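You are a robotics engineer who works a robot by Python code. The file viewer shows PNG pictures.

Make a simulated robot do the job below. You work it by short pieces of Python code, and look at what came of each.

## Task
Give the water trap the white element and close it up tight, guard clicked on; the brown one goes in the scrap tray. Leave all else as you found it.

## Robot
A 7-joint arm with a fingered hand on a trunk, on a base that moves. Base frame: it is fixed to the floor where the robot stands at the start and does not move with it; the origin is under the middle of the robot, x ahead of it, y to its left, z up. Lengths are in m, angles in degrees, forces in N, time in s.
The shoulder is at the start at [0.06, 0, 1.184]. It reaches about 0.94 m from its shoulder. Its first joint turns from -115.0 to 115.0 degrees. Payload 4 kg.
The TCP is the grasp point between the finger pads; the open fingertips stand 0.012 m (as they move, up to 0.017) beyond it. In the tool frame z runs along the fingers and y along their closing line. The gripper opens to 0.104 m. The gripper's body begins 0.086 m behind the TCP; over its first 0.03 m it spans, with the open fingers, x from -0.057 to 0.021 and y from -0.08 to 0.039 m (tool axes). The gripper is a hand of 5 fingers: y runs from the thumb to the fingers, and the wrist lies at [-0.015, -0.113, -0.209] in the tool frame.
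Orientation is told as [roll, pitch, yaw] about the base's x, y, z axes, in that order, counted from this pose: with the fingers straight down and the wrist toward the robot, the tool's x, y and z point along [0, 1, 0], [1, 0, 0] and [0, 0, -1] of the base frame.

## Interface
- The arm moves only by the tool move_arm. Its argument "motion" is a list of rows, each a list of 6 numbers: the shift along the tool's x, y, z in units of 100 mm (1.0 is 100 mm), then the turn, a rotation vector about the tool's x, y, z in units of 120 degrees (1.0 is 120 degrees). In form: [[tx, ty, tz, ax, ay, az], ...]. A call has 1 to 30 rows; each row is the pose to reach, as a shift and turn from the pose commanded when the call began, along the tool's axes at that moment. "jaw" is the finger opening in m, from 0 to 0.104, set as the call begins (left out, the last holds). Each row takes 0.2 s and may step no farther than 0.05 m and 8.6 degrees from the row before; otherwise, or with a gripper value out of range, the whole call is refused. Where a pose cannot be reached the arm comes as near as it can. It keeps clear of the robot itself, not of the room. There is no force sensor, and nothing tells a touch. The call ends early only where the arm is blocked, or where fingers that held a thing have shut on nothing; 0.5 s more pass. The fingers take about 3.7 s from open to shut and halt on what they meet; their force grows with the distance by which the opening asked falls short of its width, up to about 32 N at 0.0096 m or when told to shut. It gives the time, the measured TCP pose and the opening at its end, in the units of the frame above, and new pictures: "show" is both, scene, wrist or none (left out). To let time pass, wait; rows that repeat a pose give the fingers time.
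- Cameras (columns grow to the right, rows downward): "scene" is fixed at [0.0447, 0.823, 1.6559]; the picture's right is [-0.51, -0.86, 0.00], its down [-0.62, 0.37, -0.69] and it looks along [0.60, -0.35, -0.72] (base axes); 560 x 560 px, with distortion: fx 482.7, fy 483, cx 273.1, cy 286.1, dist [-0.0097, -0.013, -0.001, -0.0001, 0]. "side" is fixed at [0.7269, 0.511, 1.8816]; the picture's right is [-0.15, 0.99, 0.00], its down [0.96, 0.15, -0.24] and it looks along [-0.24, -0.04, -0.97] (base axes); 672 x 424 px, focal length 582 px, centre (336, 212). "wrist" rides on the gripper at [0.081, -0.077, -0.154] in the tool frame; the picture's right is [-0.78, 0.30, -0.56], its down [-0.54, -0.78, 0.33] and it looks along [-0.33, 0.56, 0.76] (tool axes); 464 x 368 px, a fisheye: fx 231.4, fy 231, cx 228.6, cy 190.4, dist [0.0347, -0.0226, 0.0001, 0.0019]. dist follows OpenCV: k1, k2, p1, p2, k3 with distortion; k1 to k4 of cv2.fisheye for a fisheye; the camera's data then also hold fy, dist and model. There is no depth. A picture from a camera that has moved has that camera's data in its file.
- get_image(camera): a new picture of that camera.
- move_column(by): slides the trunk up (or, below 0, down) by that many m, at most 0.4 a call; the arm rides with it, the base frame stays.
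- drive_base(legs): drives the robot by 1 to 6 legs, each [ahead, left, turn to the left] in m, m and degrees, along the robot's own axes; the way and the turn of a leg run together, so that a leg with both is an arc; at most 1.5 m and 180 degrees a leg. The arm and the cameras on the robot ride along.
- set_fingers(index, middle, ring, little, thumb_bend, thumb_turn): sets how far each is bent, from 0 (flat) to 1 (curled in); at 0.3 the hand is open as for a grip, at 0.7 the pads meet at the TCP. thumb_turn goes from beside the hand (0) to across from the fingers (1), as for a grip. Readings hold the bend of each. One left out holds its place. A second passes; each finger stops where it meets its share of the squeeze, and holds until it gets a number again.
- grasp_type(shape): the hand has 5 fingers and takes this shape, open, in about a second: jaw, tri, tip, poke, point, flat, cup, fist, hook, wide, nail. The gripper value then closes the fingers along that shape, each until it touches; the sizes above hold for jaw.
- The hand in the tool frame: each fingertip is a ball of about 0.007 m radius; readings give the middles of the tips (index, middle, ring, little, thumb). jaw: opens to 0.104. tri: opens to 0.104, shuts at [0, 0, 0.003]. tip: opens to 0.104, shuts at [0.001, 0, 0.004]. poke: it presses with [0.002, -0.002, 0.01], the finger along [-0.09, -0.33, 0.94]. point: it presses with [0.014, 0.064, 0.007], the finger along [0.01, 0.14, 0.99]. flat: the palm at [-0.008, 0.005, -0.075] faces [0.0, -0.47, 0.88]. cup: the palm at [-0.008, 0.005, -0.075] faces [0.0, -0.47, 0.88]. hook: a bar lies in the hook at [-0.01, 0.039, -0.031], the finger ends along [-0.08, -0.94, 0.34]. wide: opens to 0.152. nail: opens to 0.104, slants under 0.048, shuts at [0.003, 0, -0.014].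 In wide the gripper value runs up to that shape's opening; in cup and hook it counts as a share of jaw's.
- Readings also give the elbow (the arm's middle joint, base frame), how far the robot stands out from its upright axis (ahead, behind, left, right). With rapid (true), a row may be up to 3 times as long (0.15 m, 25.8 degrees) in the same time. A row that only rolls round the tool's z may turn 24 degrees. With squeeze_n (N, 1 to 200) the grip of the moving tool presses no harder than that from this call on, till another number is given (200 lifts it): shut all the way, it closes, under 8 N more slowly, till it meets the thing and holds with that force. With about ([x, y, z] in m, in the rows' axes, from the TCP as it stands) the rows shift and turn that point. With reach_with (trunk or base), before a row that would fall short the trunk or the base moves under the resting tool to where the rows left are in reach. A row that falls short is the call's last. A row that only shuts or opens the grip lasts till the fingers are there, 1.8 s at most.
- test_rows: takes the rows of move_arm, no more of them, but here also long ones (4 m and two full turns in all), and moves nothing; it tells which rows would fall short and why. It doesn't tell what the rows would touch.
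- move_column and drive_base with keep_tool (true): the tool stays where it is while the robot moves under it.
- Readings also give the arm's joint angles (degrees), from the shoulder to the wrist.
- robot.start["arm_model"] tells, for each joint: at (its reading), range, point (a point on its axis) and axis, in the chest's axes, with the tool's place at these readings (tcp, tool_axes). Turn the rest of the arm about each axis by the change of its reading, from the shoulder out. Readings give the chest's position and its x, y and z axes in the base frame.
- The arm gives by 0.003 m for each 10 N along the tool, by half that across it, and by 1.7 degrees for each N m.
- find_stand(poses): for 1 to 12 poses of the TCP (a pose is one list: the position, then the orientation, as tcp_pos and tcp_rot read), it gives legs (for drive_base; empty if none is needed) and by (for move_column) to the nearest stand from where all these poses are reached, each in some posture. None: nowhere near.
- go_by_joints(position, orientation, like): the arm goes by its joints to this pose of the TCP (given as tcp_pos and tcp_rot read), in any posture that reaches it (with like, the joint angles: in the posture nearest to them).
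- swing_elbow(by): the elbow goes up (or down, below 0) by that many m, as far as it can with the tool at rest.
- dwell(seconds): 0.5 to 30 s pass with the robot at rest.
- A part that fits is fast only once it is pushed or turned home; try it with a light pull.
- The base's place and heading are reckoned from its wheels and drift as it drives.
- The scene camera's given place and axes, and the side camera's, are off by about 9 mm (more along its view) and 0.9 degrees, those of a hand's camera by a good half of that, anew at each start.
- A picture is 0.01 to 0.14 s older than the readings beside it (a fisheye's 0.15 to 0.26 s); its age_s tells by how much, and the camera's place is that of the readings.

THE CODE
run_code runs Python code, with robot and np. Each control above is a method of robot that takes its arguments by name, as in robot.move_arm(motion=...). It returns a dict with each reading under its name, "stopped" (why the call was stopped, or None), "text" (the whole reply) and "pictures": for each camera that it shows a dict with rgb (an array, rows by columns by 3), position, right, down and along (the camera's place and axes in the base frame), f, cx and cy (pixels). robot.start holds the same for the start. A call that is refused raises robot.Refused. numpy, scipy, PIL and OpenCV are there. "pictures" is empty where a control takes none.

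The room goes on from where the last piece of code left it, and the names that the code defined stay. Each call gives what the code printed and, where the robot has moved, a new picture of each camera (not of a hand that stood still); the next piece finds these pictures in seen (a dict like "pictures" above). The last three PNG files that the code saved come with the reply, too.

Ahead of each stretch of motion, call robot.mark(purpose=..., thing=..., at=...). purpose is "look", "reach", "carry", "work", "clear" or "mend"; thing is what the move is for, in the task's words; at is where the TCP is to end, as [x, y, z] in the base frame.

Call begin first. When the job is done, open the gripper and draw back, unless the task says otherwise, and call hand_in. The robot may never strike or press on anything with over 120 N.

Request:
begin()

```text
The code runs in /workdir/runs/start0.
time: 0.0
tcp_pos: [0.4726, 0.0897, 1.1008]
tcp_rot: [-0.1, 0.0, 0.0]
finger_gap: 0.1034
shape: jaw
bend: [0.3, 0.3, 0.3, 0.3, 0.3, 0.97]
fingertips: [[0.0064, 0.0584, 0.0033], [-0.0112, 0.0591, 0.004], [-0.0278, 0.0587, -0.0002], [-0.0428, 0.0566, -0.0196], [0.0, -0.0592, 0.0017]]
joint angles: [-73.6, 12.8, -65.1, 123.5, 15.5, 15.0, -0.8]
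elbow: [0.0824, 0.0756, 1.5238]
trunk travel left (down, up): [-0.764, 0.226]
robot x, y, heading: [0.0013, -0.0011, -0.0]
stands out: [0.548, 0.276, 0.276, 0.276]
chest position: [0.001, 0.0022, 1.1839]
chest axes: [[1.0, 0.0, -0.0008], [0.0, 1.0, -0.001], [0.0008, 0.001, 1.0]]
at 0 s; pictures: scene, wrist, side
```

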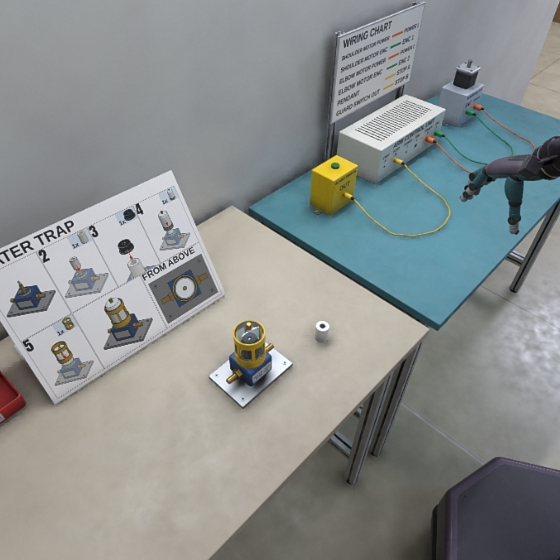

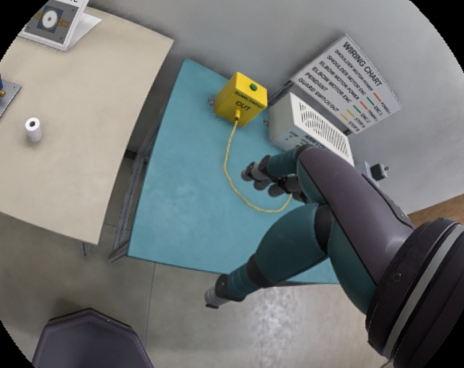

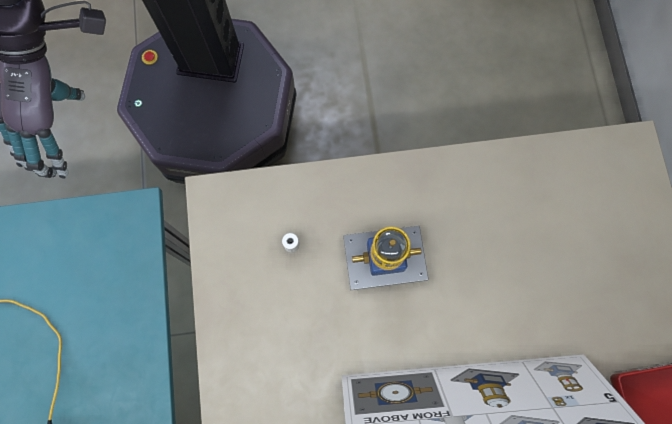

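```python
from PIL import Image
import cv2, json
print({k:v for k,v in robot.start.items() if k!='pictures'})
P=robot.start['pictures']
for k,v in P.items():
    print(k,{a:b for a,b in v.items() if a!='rgb'})
def crop(im,box,s,name):
    I=Image.fromarray(im).crop(box)
    I=I.resize((int(I.width*s),int(I.height*s)),Image.LANCZOS); I.save(name)
crop(P['scene']['rgb'],(0,160,240,410),5,'a.png')
crop(P['scene']['rgb'],(195,300,345,420),8,'b.png')
crop(P['side']['rgb'],(270,205,440,305),7,'c.png')
```

```text
{'stopped': None, 'text': 'time: 0.0\ntcp_pos: [0.4726, 0.0897, 1.1008]\ntcp_rot: [-0.1, 0.0, 0.0]\nfinger_gap: 0.1034\nshape: jaw\nbend: [0.3, 0.3, 0.3, 0.3, 0.3, 0.97]\nfingertips: [[0.0064, 0.0584, 0.0033], [-0.0112, 0.0591, 0.004], [-0.0278, 0.0587, -0.0002], [-0.0428, 0.0566, -0.0196], [0.0, -0.0592, 0.0017]]\njoint angles: [-73.6, 12.8, -65.1, 123.5, 15.5, 15.0, -0.8]\nelbow: [0.0824, 0.0756, 1.5238]\ntrunk travel left (down, up): [-0.764, 0.226]\nrobot x, y, heading: [0.0013, -0.0011, -0.0]\nstands out: [0.548, 0.276, 0.276, 0.276]\nchest position: [0.001, 0.0022, 1.1839]\nchest axes: [[1.0, 0.0, -0.0008], [0.0, 1.0, -0.001], [0.0008, 0.001, 1.0]]', 'time': 0.0, 'tcp_pos': [0.4726, 0.0897, 1.1008], 'tcp_rot': [-0.1, 0.0, 0.0], 'finger_gap': 0.1034, 'shape': 'jaw', 'bend': [0.3, 0.3, 0.3, 0.3, 0.3, 0.97], 'fingertips': [[0.0064, 0.0584, 0.0033], [-0.0112, 0.0591, 0.004], [-0.0278, 0.0587, -0.0002], [-0.0428, 0.0566, -0.0196], [0.0, -0.0592, 0.0017]], 'joint angles': [-73.6, 12.8, -65.1, 123.5, 15.5, 15.0, -0.8], 'elbow': [0.0824, 0.0756, 1.5238], 'trunk travel left (down, up)': [-0.764, 0.226], 'robot x, y, heading': [0.0013, -0.0011, -0.0], 'stands out': [0.548, 0.276, 0.276, 0.276], 'chest position': [0.001, 0.0022, 1.1839], 'chest axes': [[1.0, 0.0, -0.0008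], [0.0, 1.0, -0.001], [0.0008, 0.001, 1.0]], 'arm_model': {'at': [-73.57, 12.83, -65.11, 123.49, 15.47, 14.98, -0.81], 'range': [[-112.0, 112.0], [-18.0, 155.0], [-147.0, 147.0], [2.0, 152.0], [-164.0, 164.0], [-115.0, 115.0], [-172.0, 172.0]], 'point': [[0.0591, -0.0011, -0.0998], [0.0591, -0.0012, 0.0002], [0.0656, 0.021, 0.1026], [0.0808, 0.0729, 0.3415], [0.169, 0.0727, 0.2726], [0.3566, 0.0721, 0.1262], [0.3988, 0.0721, 0.0703]], 'axis': [[0.0008, 0.001, -1.0], [-0.9592, 0.2828, -0.0005], [0.062, 0.2119, 0.9753], [-0.1534, 0.9676, -0.2005], [0.7883, -0.0026, -0.6153], [0.0112, 0.9999, 0.0101], [0.6024, 0.0014, -0.7982]], 'slides': [False, False, False, False, False, False, False], 'tcp': [0.4703, 0.0874, -0.083], 'tool_axes': [[-0.0001, 1.0, 0.0017], [1.0, 0.0001, 0.0007], [0.0007, 0.0017, -1.0]]}}
scene {'position': array([0.0447, 0.823 , 1.6559]), 'right': array([-0.5061, -0.8625,  0.    ]), 'down': array([-0.6233,  0.3658, -0.6912]), 'along': array([ 0.5961, -0.3498, -0.7227]), 'f': 482.7, 'cx': 273.1, 'cy': 286.1, 'fy': 483.0, 'dist': array([-0.0097, -0.013 , -0.001 , -0.0001,  0.    ]), 'model': 'radial', 'age_s': 0.057}
wrist {'position': array([0.396 , 0.1713, 1.2547]), 'right': array([ 0.2976, -0.7751,  0.5574]), 'down': array([-0.7763, -0.5363, -0.3314]), 'along': array([ 0.5558, -0.3342, -0.7612]), 'f': 231.4, 'cx': 228.6, 'cy': 190.4, 'fy': 231.0, 'dist': array([ 0.0347, -0.0226,  0.0001,  0.0019]), 'model': 'fisheye', 'age_s': 0.252}
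side {'position': array([0.7269, 0.511 , 1.8816]), 'right': array([-0.1511,  0.9885,  0.    ]), 'down': array([ 0.9601,  0.1468, -0.238 ]), 'along': array([-0.2353, -0.036 , -0.9713]), 'f': 582.5, 'cx': 336.0, 'cy': 212.0, 'age_s': 0.099}
at 0 s; pictures: a.png, b.png, c.png
```

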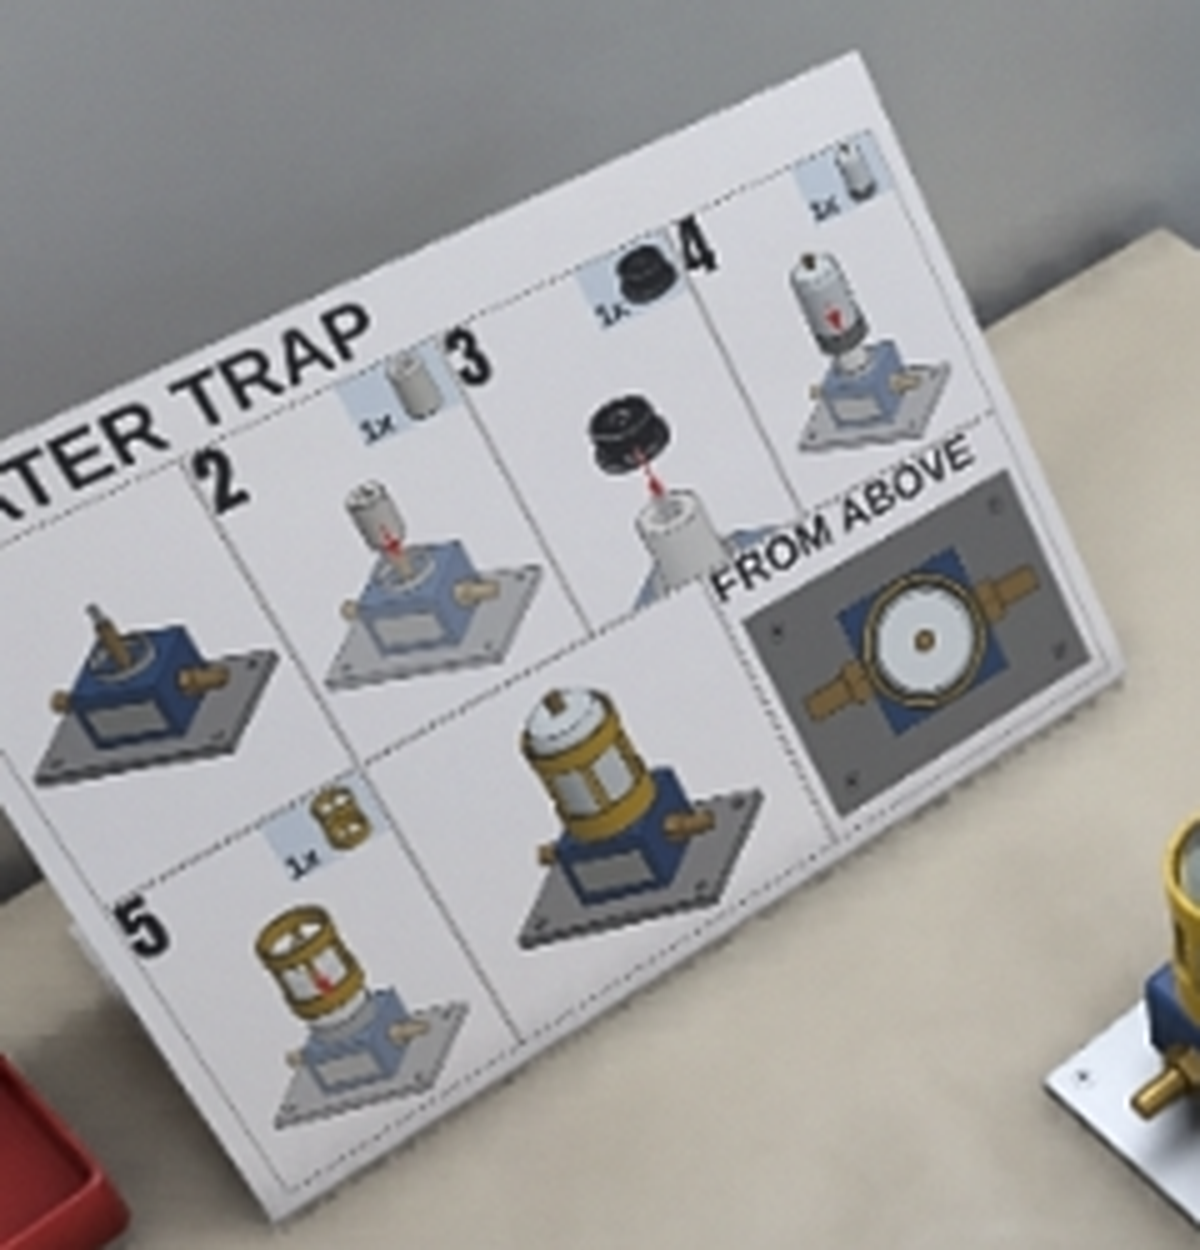

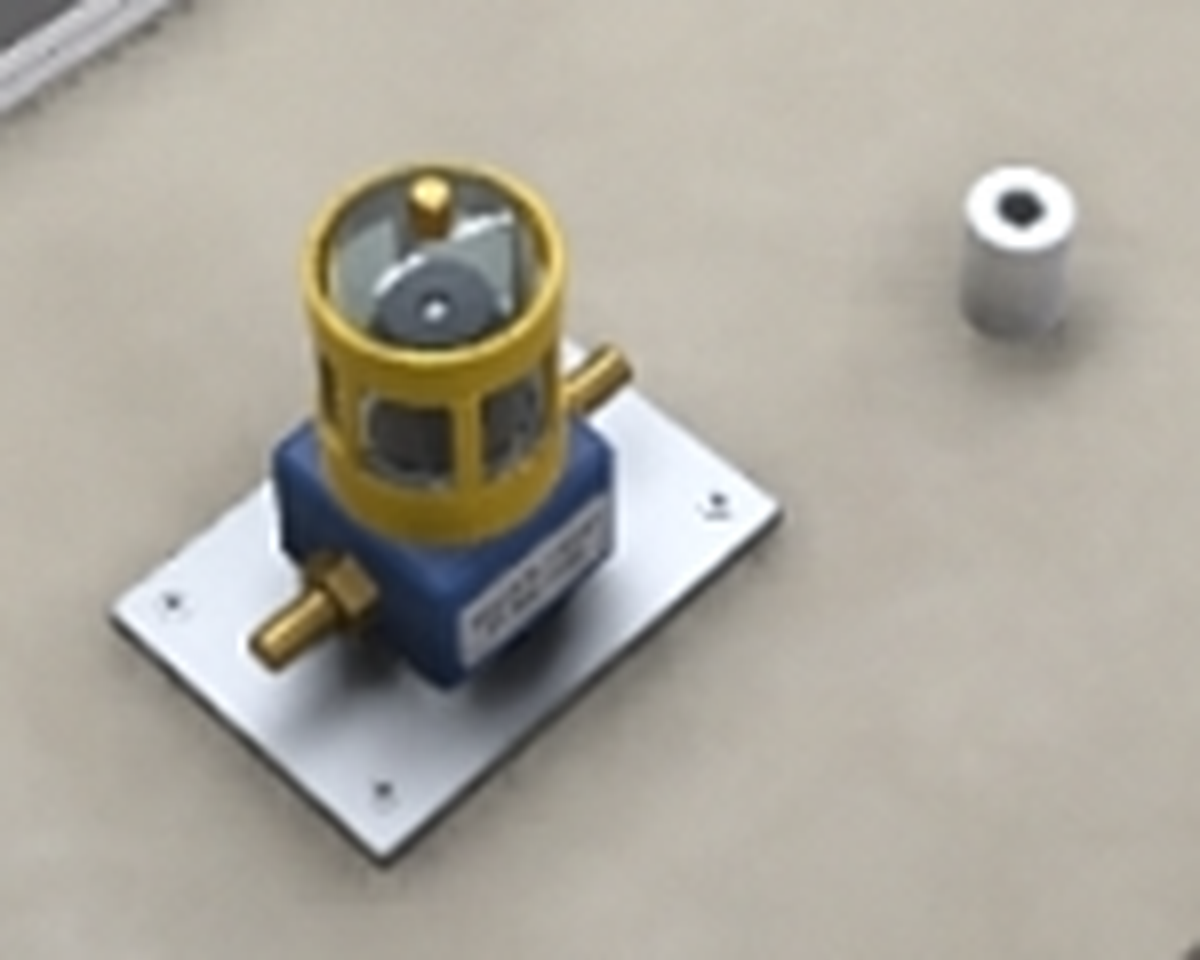

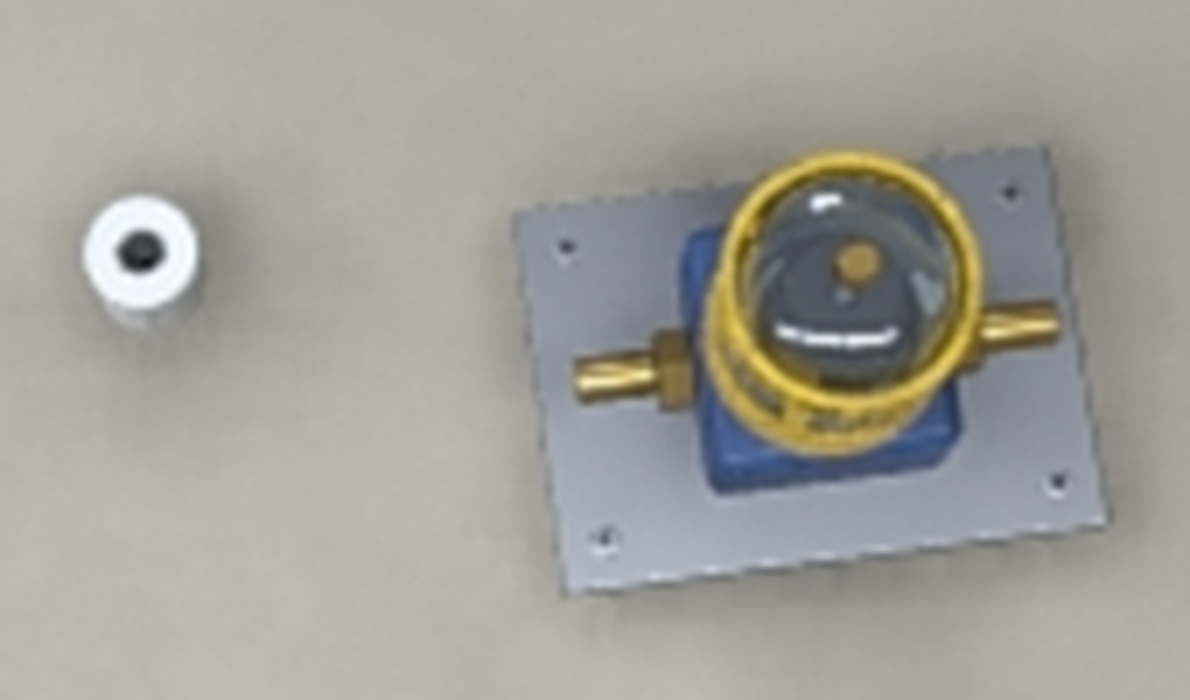

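```python
from scipy.spatial.transform import Rotation as Rot
from scipy.optimize import least_squares
def Rc(c): return np.array([c['right'],c['down'],c['along']]).T
def Kc(c): return np.array([[c['f'],0,c['cx']],[0,c.get('fy',c['f']),c['cy']],[0,0,1.]])
def ray(c,uv):
    p=np.array(uv,float).reshape(1,1,2)
    if c.get('model')=='fisheye': n=cv2.fisheye.undistortPoints(p,Kc(c),np.array(c['dist'],float))
    elif 'dist' in c: n=cv2.undistortPoints(p,Kc(c),np.array(c['dist'],float))
    else: n=cv2.undistortPoints(p,Kc(c),None)
    d=Rc(c)@np.array([*n.ravel(),1.]); return np.array(c['position'],float),d/np.linalg.norm(d)
def proj(c,X):
    X=np.atleast_2d(np.array(X,float)); Y=(X-c['position'])@Rc(c)
    if c.get('model')=='fisheye':
        r=np.hypot(Y[:,0],Y[:,1]); th=np.arctan2(r,Y[:,2]); k=c['dist']
        td=th*(1+k[0]*th**2+k[1]*th**4+k[2]*th**6+k[3]*th**8); s=td/np.maximum(r,1e-12)
        return np.c_[c['f']*Y[:,0]*s+c['cx'],c['fy']*Y[:,1]*s+c['cy']]
    u,_=cv2.projectPoints(Y,np.zeros(3),np.zeros(3),Kc(c),np.array(c['dist'],float) if 'dist' in c else None)
    return u.reshape(-1,2)
def tri(obs):
    A=np.zeros((3,3));b=np.zeros(3);R=[]
    for c,uv in obs:
        o,d=ray(c,uv);M=np.eye(3)-np.outer(d,d);A+=M;b+=M@o;R.append((o,M))
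    X=np.linalg.solve(A,b); return X,[float(np.linalg.norm(M@(X-o))) for o,M in R]
def onz(c,uv,z):
    o,d=ray(c,uv); return o+d*(z-o[2])/d[2]
np.set_printoptions(precision=4,suppress=True)
S,D,W=P['scene'],P['side'],P['wrist']
fb=lambda x,y:(195+x/8-.5,300+y/8-.5)
fc=lambda x,y:(270+x/7-.5,205+y/7-.5)
pts={'white top':((1020,208),(141,251)),'drain top':((430,190),(859,262)),'guardtop':((436,262),(852,280)),
'c1':((108,612),(1110,522)),'c2':((383,857),(1046,146)),'c3':((781,508),(514,213)),
'h1':((172,601),(1058,481)),'h2':((383,790),(1009,192)),'h3':((717,499),(567,247)),'stem':((435,309),(845,294))}
for k,(a,b) in pts.items(): print(k,*tri([(S,fb(*a)),(D,fc(*b))]))
print('table corner',*tri([(S,(430,329)),(D,(185,177))]))
crop(D['rgb'][::-1,::-1].copy(),(0,0,340,80),4,'a.png')
crop(W['rgb'],(0,0,180,180),6,'b.png')
```

```text
white top [0.5461 0.4037 0.8626] [0.004655789358312118, 0.004655789358312019]
drain top [0.5445 0.5766 0.9781] [0.004538135229193036, 0.004538135229193004]
guardtop [0.5437 0.577  0.9529] [0.004187991953347289, 0.004187991953347227]
c1 [0.5726 0.6592 0.8331] [0.004550095306147204, 0.004550095306147082]
c2 [0.4769 0.6316 0.8332] [0.004961103833203001, 0.004961103833202876]
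c3 [0.5155 0.4957 0.8304] [0.004966453692934344, 0.004966453692934247]
h1 [0.5648 0.6445 0.837 ] [0.004847121072692907, 0.004847121072692893]
h2 [0.4913 0.6234 0.8358] [0.00526326013655629, 0.005263260136556252]
h3 [0.5233 0.5106 0.8355] [0.004722959319661121, 0.004722959319661084]
stem [0.544  0.5773 0.9353] [0.004619642247187312, 0.0046196422471871485]
table corner [0.4462 0.1788 0.8159] [0.0033937547974136704, 0.0033937547974135732]
at 0 s; pictures: a.png, b.png
```

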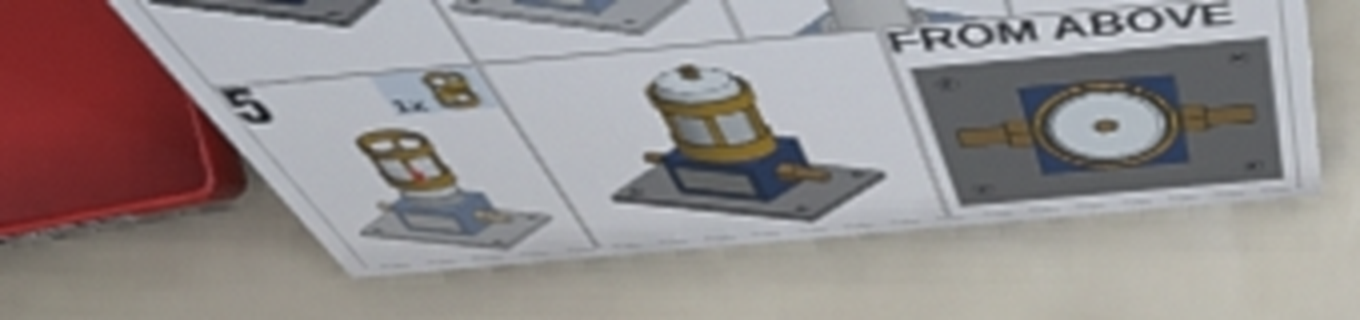

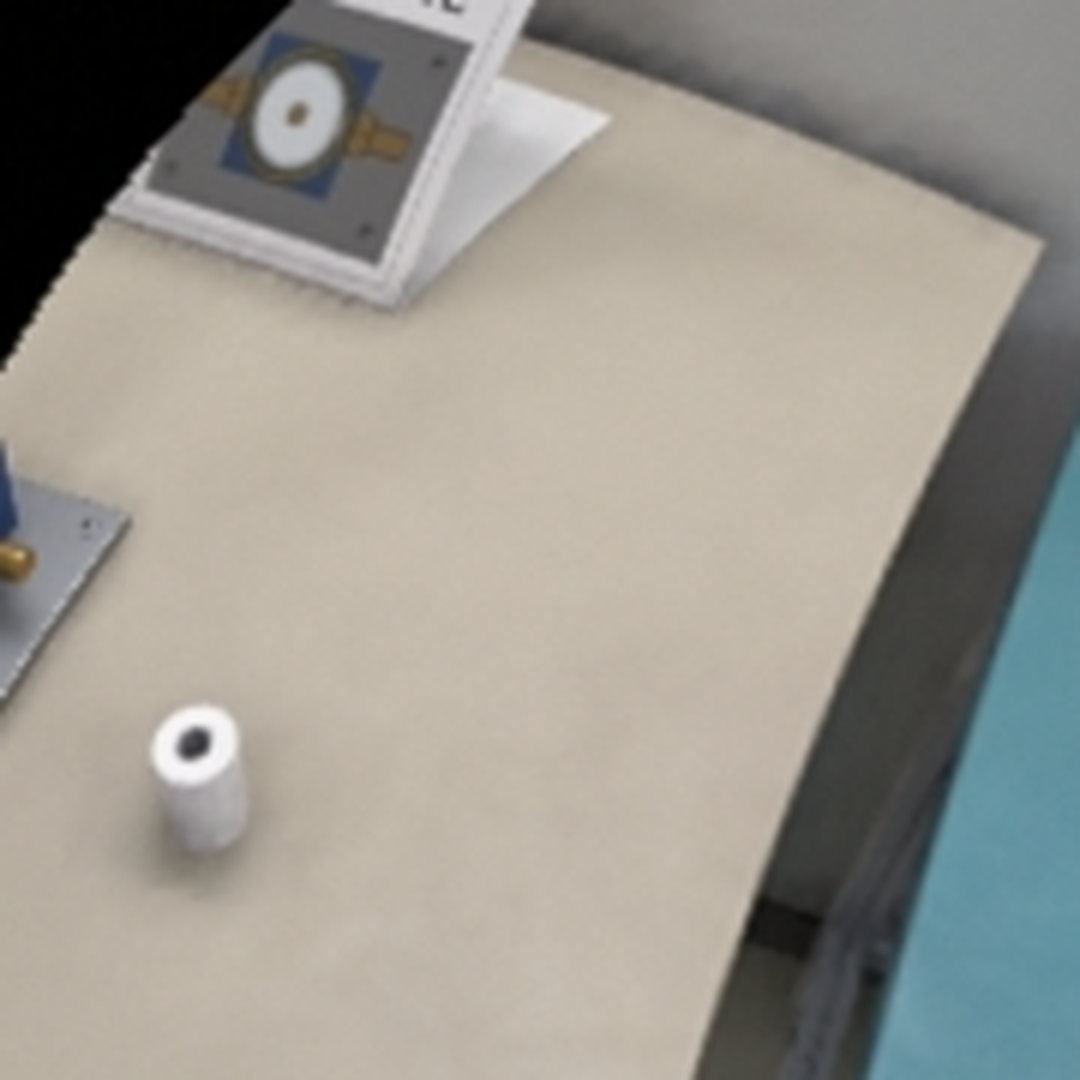

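```python
zt=0.822
for n,uv in {'edge0':(185,177),'edge1':(653,122),'left':(200,423),'card0':(342,375),'card1':(584,355),'tray':(612,378),'tray2':(671,367),'right':(671,175)}.items(): print(n,onz(D,uv,zt))
for n,uv in {'edge0':(430,329),'edge1':(212,559),'back':(232,206),'card0':(225,296),'card1':(55,404),'tray':(25,405),'tray2':(0,422),'tray3':(0,372)}.items(): print(n,onz(S,uv,zt))
print(tri([(S,(24,400)),(D,(612,376))]))
am=robot.start['arm_model']
def fk(q):
    R=np.eye(3);t=np.zeros(3);pts=[]
    for i in range(7):
        a=np.array(am['axis'][i]);a/=np.linalg.norm(a);p=np.array(am['point'][i])
        pts.append(R@p+t)
        Ri=Rot.from_rotvec(a*np.radians(q[i]-am['at'][i])).as_matrix()
        t=R@(p-Ri@p)+t;R=R@Ri
    return R@np.array(am['tcp'])+t,R@np.array(am['tool_axes']).T,np.array(pts)
print(fk(am['at']))
print(fk([0,0,0,0,0,0,0]))
ims=[robot.get_image(camera='scene') for i in range(8)]
print(ims[0].keys())
A=np.mean([i['pictures']['scene']['rgb'].astype(float) for i in ims],0)
print(np.std([i['pictures']['scene']['rgb'].astype(float) for i in ims],0).mean())
crop(A.astype(np.uint8),(205,310,295,410),12,'a.png')
print(ims[-1].get('time'))
```

```text
edge0 [0.4459 0.1777 0.822 ]
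edge1 [0.1987 1.0544 0.822 ]
left [0.8749 0.297  0.822 ]
card0 [0.7594 0.5266 0.822 ]
card1 [0.6611 0.9441 0.822 ]
tray [0.693  0.9945 0.822 ]
tray2 [0.6586 1.0964 0.822 ]
right [0.3023 1.0908 0.822 ]
edge0 [0.4443 0.1871 0.822 ]
edge1 [0.2734 0.7991 0.822 ]
back [1.063  0.3608 0.822 ]
card0 [0.7619 0.5329 0.822 ]
card1 [0.6734 0.9456 0.822 ]
tray [0.7006 0.9968 0.822 ]
tray2 [0.6869 1.0455 0.822 ]
tray3 [0.8055 1.0262 0.822 ]
(array([0.6914, 0.9875, 0.8462]), [0.003892720180410786, 0.003892720180410767])
(array([ 0.4703,  0.0874, -0.083 ]), array([[-0.0001,  1.    ,  0.0007],
       [ 1.    ,  0.0001,  0.0017],
       [ 0.0017,  0.0007, -1.    ]]), array([[ 0.0591, -0.0011, -0.0998],
       [ 0.0591, -0.0012,  0.0002],
       [ 0.0656,  0.021 ,  0.1026],
       [ 0.0808,  0.0729,  0.3415],
       [ 0.169 ,  0.0727,  0.2726],
       [ 0.3566,  0.0721,  0.1262],
       [ 0.3988,  0.0721,  0.0703]]))
(array([0.0934, 0.0128, 0.9356]), array([[-0.0002, -0.7991,  0.6012],
       [ 1.    , -0.0007, -0.0007],
       [ 0.001 ,  0.6012,  0.7991]]), array([[ 0.0591, -0.0011, -0.0998],
       [ 0.059 , -0.0013,  0.0002],
       [ 0.0589, -0.0014,  0.1052],
       [ 0.0587, -0.0016,  0.3501],
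       [ 0.0586, -0.0017,  0.462 ],
       [ 0.0584, -0.0019,  0.7   ],
       [ 0.0583, -0.0021,  0.7701]]))
dict_keys(['stopped', 'text', 'taken', 'pictures'])
0.7217170131541704
None
at 0 s; pictures: a.png
```

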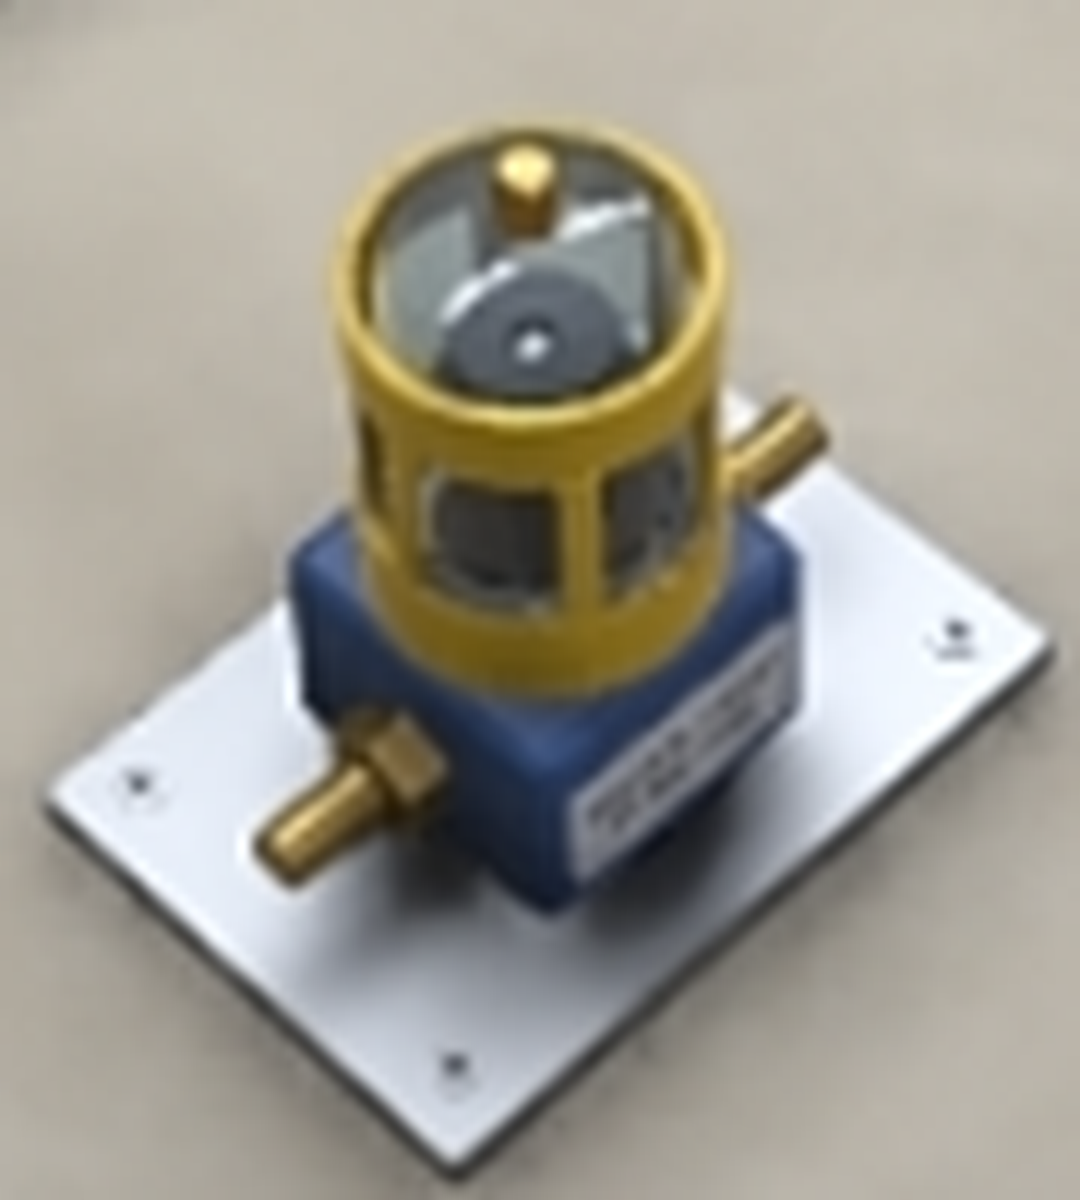

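```python
R0=np.array([[0,1,0],[1,0,0],[0,0,-1.]]).T
def Rrpy(r): return Rot.from_euler('xyz',r,degrees=True).as_matrix()@R0
def Ry(yaw): return Rrpy([0,0,yaw])
for sgn in (1,-1):
    rows=[[-0.5,-0.1,1.7,0,0,0]]+[[-0.5,-0.1,1.7,0,0,-sgn*a/120] for a in range(15,241,15)]
    print(sgn,robot.test_rows(motion=rows)['text'])
print(robot.find_stand(poses=[[0.545,0.577,0.93,0,0,y] for y in (-90,0,90,150)]+[[0.735,1.06,0.86,0,0,42],[0.546,0.404,0.85,0,0,42]])['text'])
print(onz(S,(352,483),0),onz(S,(378,455),0))
crop(S['rgb'],(280,300,560,560),4,'a.png')
crop(D['rgb'],(0,0,320,200),4,'b.png')
```

```text
1 every row is in reach
fingertips at the last pose, as now bent (base frame): [[0.437, -0.015, 0.928], [0.422, -0.007, 0.927], [0.407, 0.002, 0.931], [0.395, 0.011, 0.95], [0.491, 0.09, 0.929]]
-1 every row is in reach
fingertips at the last pose, as now bent (base frame): [[0.427, 0.086, 0.928], [0.441, 0.095, 0.927], [0.456, 0.104, 0.931], [0.47, 0.11, 0.95], [0.491, -0.012, 0.929]]
legs: [[0.15, 0.675, 0.0]]
by: 0.0
[0.4697 0.2605 0.    ] [0.503  0.1206 0.    ]
at 0 s; pictures: scene, wrist, side, a.png, b.png
```

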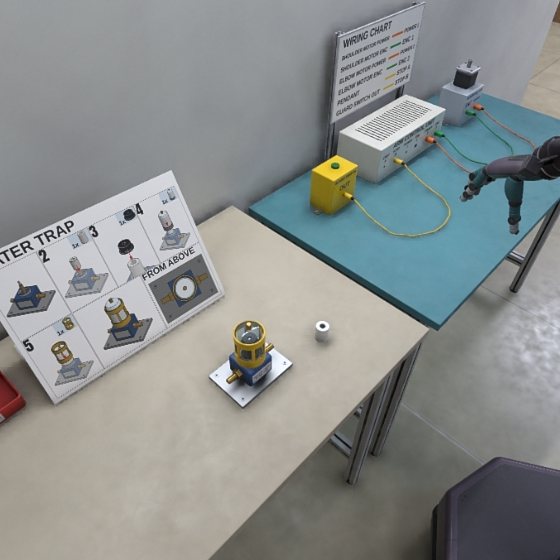

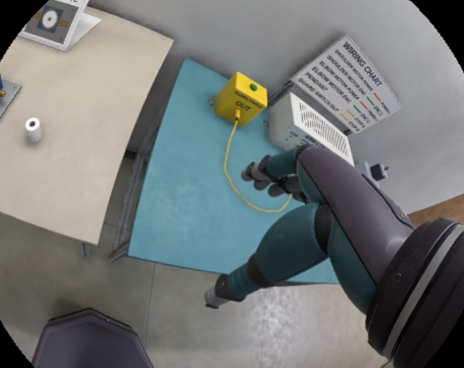

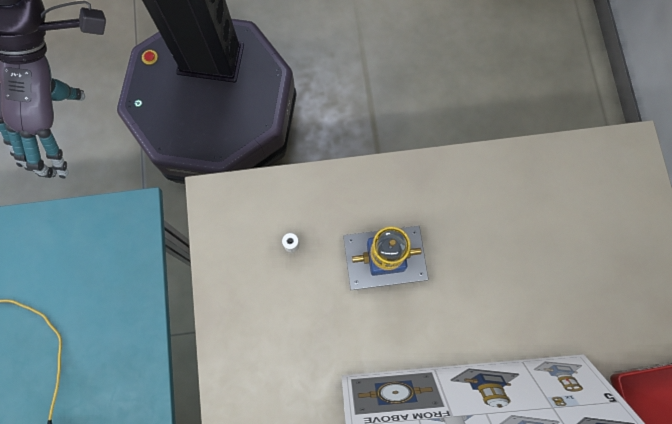

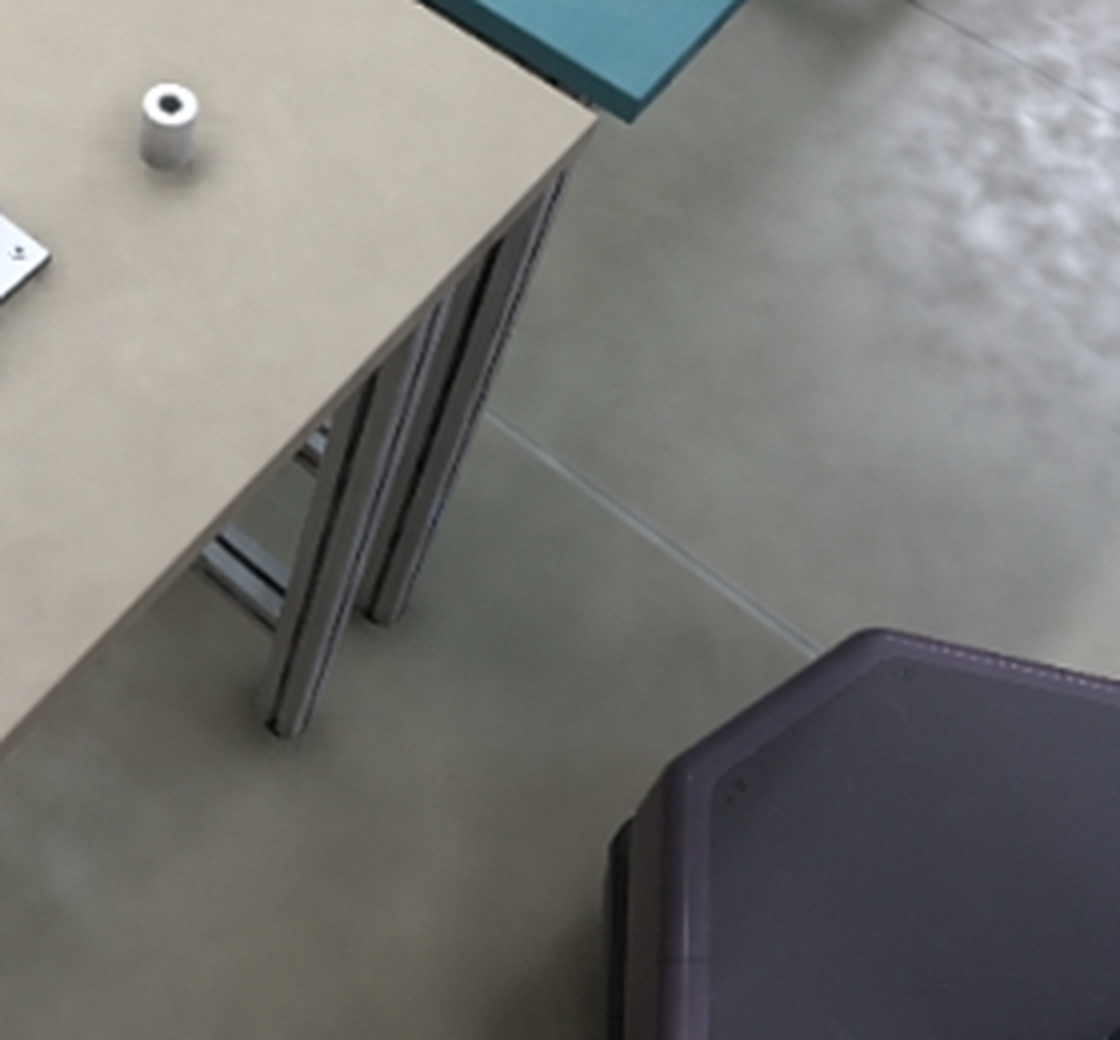

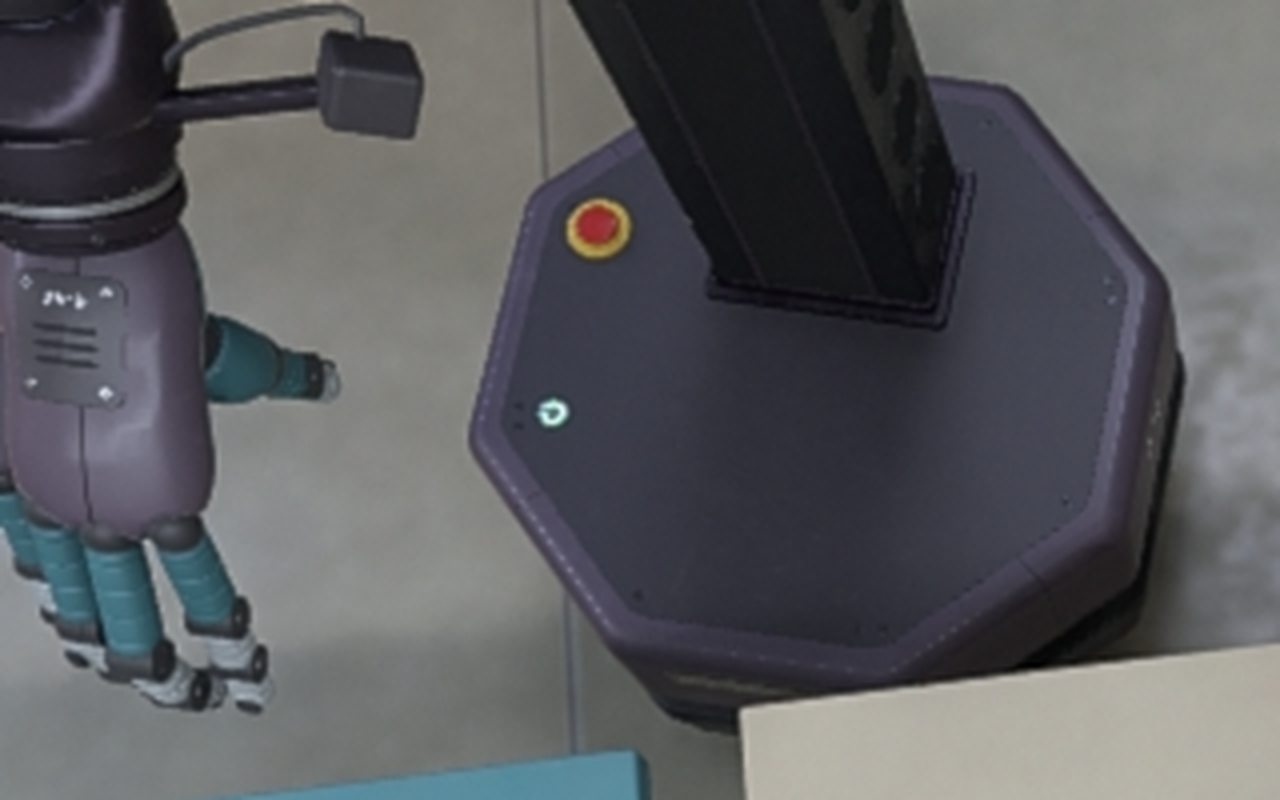

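```python
LOG=[];VIEWS={}
def brief(r):
    print({k:r.get(k) for k in ('stopped','time','tcp_pos','tcp_rot','finger_gap','bend','joint angles')}); print(' tips',r.get('fingertips'))
VIEWS['start']=dict(r=robot.start,**P)
def snap(name,r):
    VIEWS[name]=dict(r=r,**{c:robot.get_image(camera=c)['pictures'][c] for c in ('scene','side','wrist')})
    return VIEWS[name]
robot.mark(purpose='reach',thing='guard of the water trap',at=[0.563,0.65,1.10])
r=robot.drive_base(legs=[[0.09,0.56,0]]);print(r['text']);LOG.append(r)
v=snap('drive',r)
crop(v['wrist']['rgb'],(0,0,464,368),2.5,'a.png')
```

```text
time: 3.6
tcp_pos: [0.5657, 0.6422, 1.1005]
tcp_rot: [-0.1, 0.1, -0.9]
finger_gap: 0.1034
shape: jaw
bend: [0.3, 0.3, 0.3, 0.3, 0.3, 0.97]
fingertips: [[0.0064, 0.0584, 0.0033], [-0.0112, 0.0591, 0.004], [-0.0278, 0.0587, -0.0002], [-0.0428, 0.0566, -0.0196], [0.0, -0.0592, 0.0017]]
joint angles: [-73.7, 12.9, -65.2, 123.4, 15.4, 15.1, -0.7]
elbow: [0.1764, 0.6328, 1.5277]
trunk travel left (down, up): [-0.764, 0.226]
robot x, y, heading: [0.0896, 0.5625, -0.7]
stands out: [0.548, 0.276, 0.276, 0.276]
chest position: [0.0932, 0.5607, 1.1839]
chest axes: [[0.9999, -0.016, -0.0008], [0.016, 0.9999, -0.0012], [0.0008, 0.0012, 1.0]]
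at 4 s; pictures: scene, wrist, side, a.png
```

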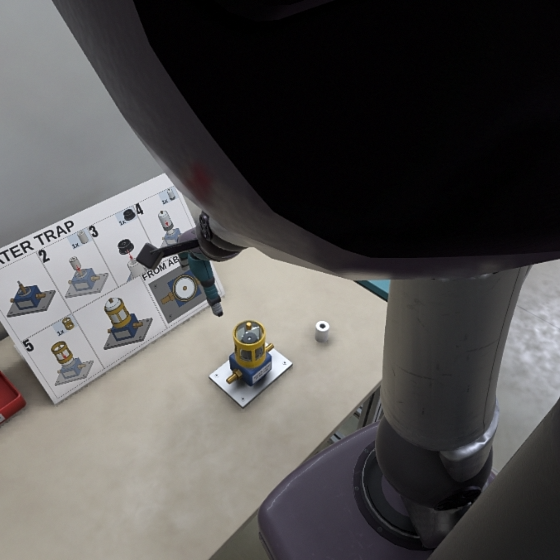

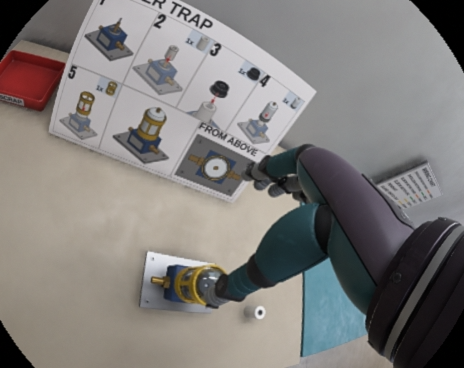

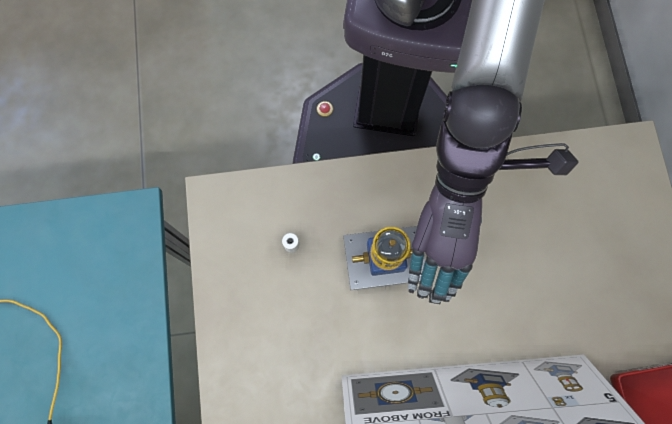

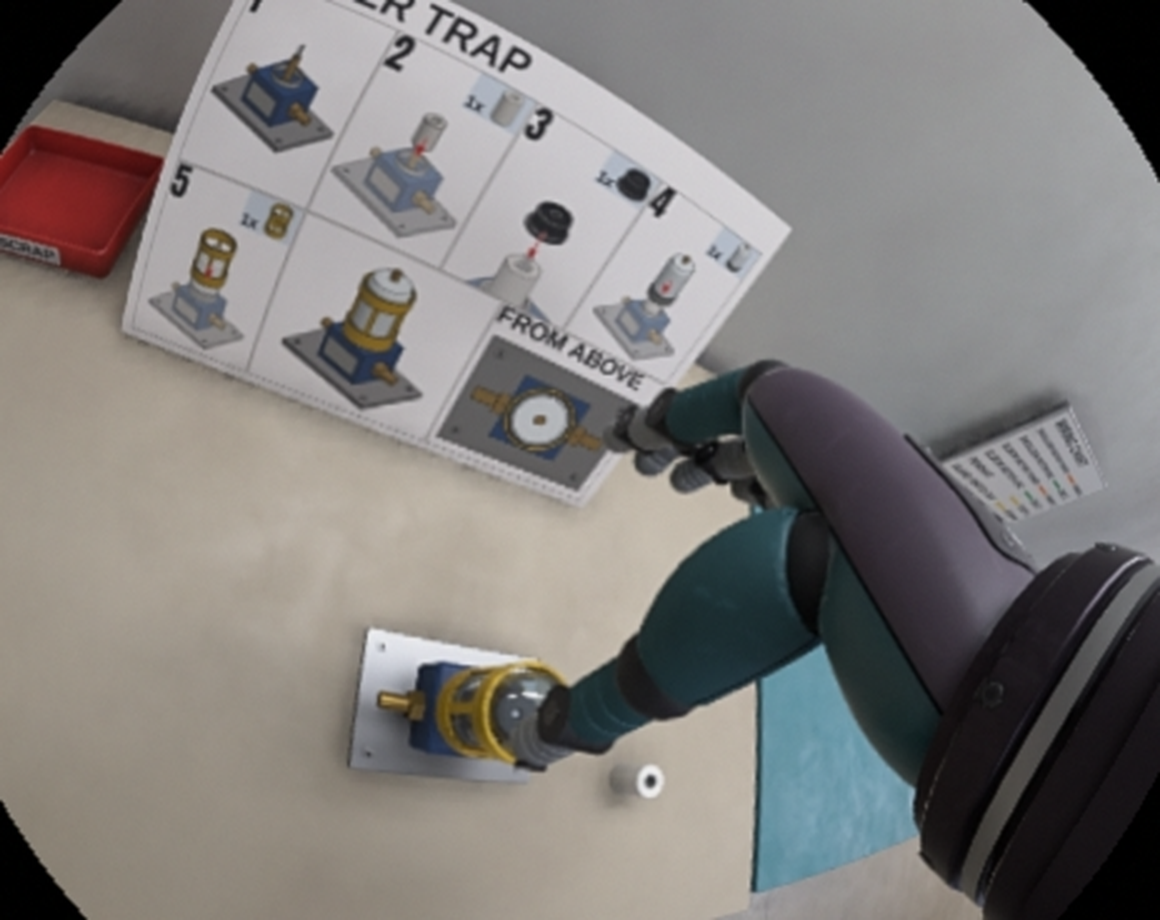

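```python
W1=VIEWS['drive']['wrist']
print({a:b for a,b in W1.items() if a!='rgb'})
f25=lambda x,y:(x/2.5-.5,y/2.5-.5)
print('white',onz(W1,f25(650,781),0.8626),'c1',onz(W1,f25(370,629),0.833),'c2',onz(W1,f25(351,767),0.833))
for n,uv in dict(a=(100,253),b=(30,126),c=(165,158)).items(): print(n,onz(W1,f25(*uv),0.846))
CMD=[np.array(r['tcp_pos']),Rrpy(r['tcp_rot'])]
def mkrows(way,step=0.03,ang=8.0,roll=20.0,start=None):
    p0,Rr0=start or CMD; rows=[];p,R=p0,Rr0
    for w in way:
        q=np.array(w[0],float);Q=Ry(w[1]) if np.isscalar(w[1]) else w[1]; st=w[2] if len(w)>2 else step
        rv=Rot.from_matrix(R.T@Q).as_rotvec();a=np.degrees(np.linalg.norm(rv));d=np.linalg.norm(q-p)
        n=max(1,int(np.ceil(d/st-1e-9)),int(np.ceil(a/ang-1e-9)))
        for i in range(1,n+1):
            rows.append((p+(q-p)*i/n,R@Rot.from_rotvec(rv*i/n).as_matrix()))
        p,R=q,Q
    return rows
def torows(poses):
    p0,Rr0=CMD;out=[];prev=np.zeros(3)
    for p,R in poses:
        rv=Rot.from_matrix(Rr0.T@R).as_rotvec();n=np.linalg.norm(rv)
        if n>1e-6:
            alt=rv*(n-2*np.pi)/n
            if np.linalg.norm(alt-prev)<np.linalg.norm(rv-prev): rv=alt
        prev=rv
        out.append([float(x) for x in (*(Rr0.T@(p-p0))*10,*(np.degrees(rv)/120))])
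    return out
def run(poses,quiet=False,**kw):
    global r
    r=robot.move_arm(motion=torows(poses),**kw);LOG.append(r)
    CMD[0],CMD[1]=poses[-1][0].copy(),poses[-1][1].copy()
    e=np.array(r['tcp_pos'])-CMD[0];er=np.degrees(Rot.from_matrix(Rrpy(r['tcp_rot'])@CMD[1].T).as_rotvec())
    r['cmd']=(CMD[0].copy(),CMD[1].copy());r['e']=e;r['er']=er
    if r['stopped'] or 'short' in r['text']: print('!!',r['text'])
    if not quiet: brief(r);print(' err mm',(e*1000).round(1),'deg',er.round(2))
    return r
def go(way,step=0.03,ang=8.0,**kw): return run(mkrows(way,step,ang),**kw)
def test(way,step=0.05): print(robot.test_rows(motion=torows(mkrows(way,step,15)))['text'])
test([([0.545,0.577,1.03],50),([0.545,0.577,0.93],50),([0.545,0.577,1.0],50),([0.58,0.98,0.95],45),([0.735,1.06,0.92],42),([0.735,1.06,0.85],42)],0.08)
```

```text
{'position': array([0.4913, 0.7235, 1.2544]), 'right': array([ 0.2837, -0.7794,  0.5585]), 'down': array([-0.7858, -0.5228, -0.3304]), 'along': array([ 0.5496, -0.3452, -0.7609]), 'f': 231.4, 'cx': 228.6, 'cy': 190.4, 'fy': 231.0, 'dist': array([ 0.0347, -0.0226,  0.0001,  0.0019]), 'model': 'fisheye', 'age_s': 0.259}
white [0.5528 0.3802 0.8626] c1 [0.5805 0.6437 0.833 ] c2 [0.4824 0.6165 0.833 ]
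a [0.7106 0.9954 0.846 ]
b [0.7746 1.1875 0.846 ]
c [0.8298 1.0332 0.846 ]
every row is in reach
fingertips at the last pose, as now bent (base frame): [[0.773, 1.102, 0.848], [0.785, 1.09, 0.847], [0.797, 1.077, 0.851], [0.805, 1.065, 0.87], [0.69, 1.019, 0.849]]
at 4 s; pictures: scene, wrist, side
```

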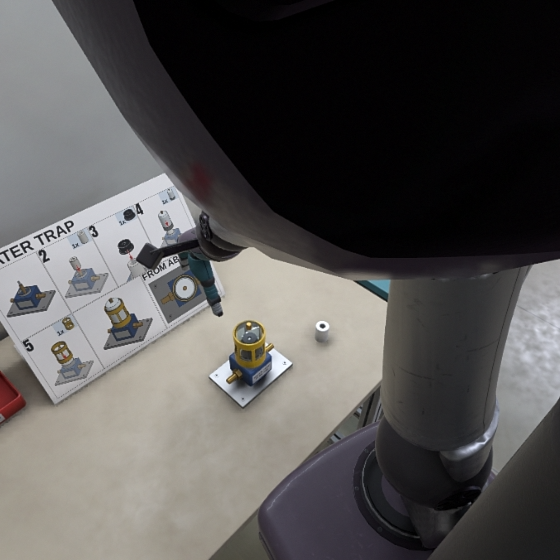

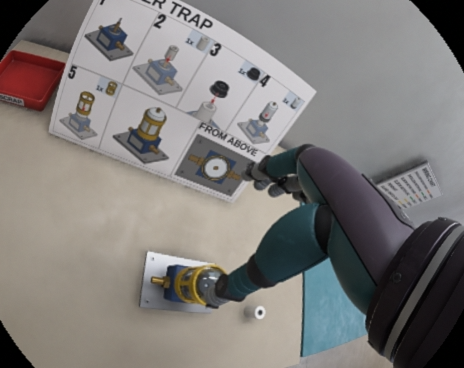

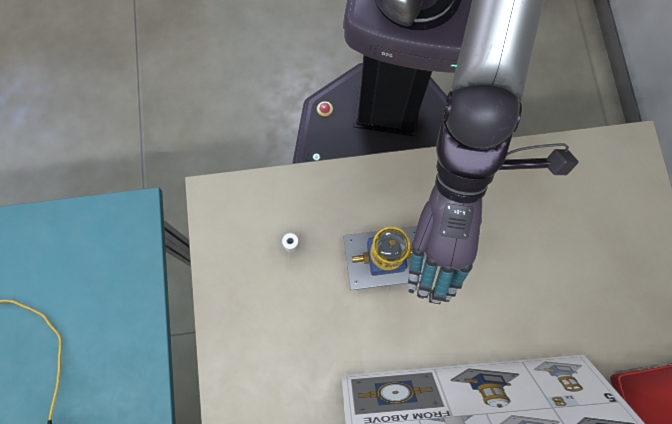

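```python
robot.mark(purpose='reach',thing='guard of the water trap',at=[0.55,0.566,0.95])
r=robot.grasp_type(shape='tri');brief(r)
go([([0.55,0.566,1.02],50)])
v=snap('pre',r)
crop(v['wrist']['rgb'],(0,0,464,368),2.5,'a.png')
```

```text
{'stopped': None, 'time': 4.5, 'tcp_pos': [0.5657, 0.642, 1.1006], 'tcp_rot': [-0.1, 0.1, -0.9], 'finger_gap': 0.1022, 'bend': [0.31, 0.3, 0.94, 0.93, 0.3, 0.97], 'joint angles': [-73.7, 12.9, -65.3, 123.5, 15.4, 15.1, -0.7]}
 tips [[0.0075, 0.0585, 0.0035], [-0.0089, 0.0596, 0.0036], [-0.0243, -0.0068, -0.0528], [-0.0364, -0.009, -0.0557], [0.0, -0.0592, 0.0017]]
{'stopped': None, 'time': 6.7, 'tcp_pos': [0.5488, 0.565, 1.0209], 'tcp_rot': [-0.2, 0.0, 50.0], 'finger_gap': 0.1022, 'bend': [0.31, 0.3, 0.95, 0.96, 0.3, 0.97], 'joint angles': [-3.1, 23.5, -20.0, 120.2, 69.7, 44.3, -120.8]}
 tips [[0.0075, 0.0585, 0.0035], [-0.0089, 0.0596, 0.0036], [-0.0254, -0.0072, -0.0555], [-0.0364, -0.0082, -0.0622], [-0.0003, -0.0605, 0.0019]]
 err mm [-1.2 -1.   0.9] deg [-0.13 -0.15 -0.  ]
at 7 s; pictures: scene, wrist, side, a.png
```

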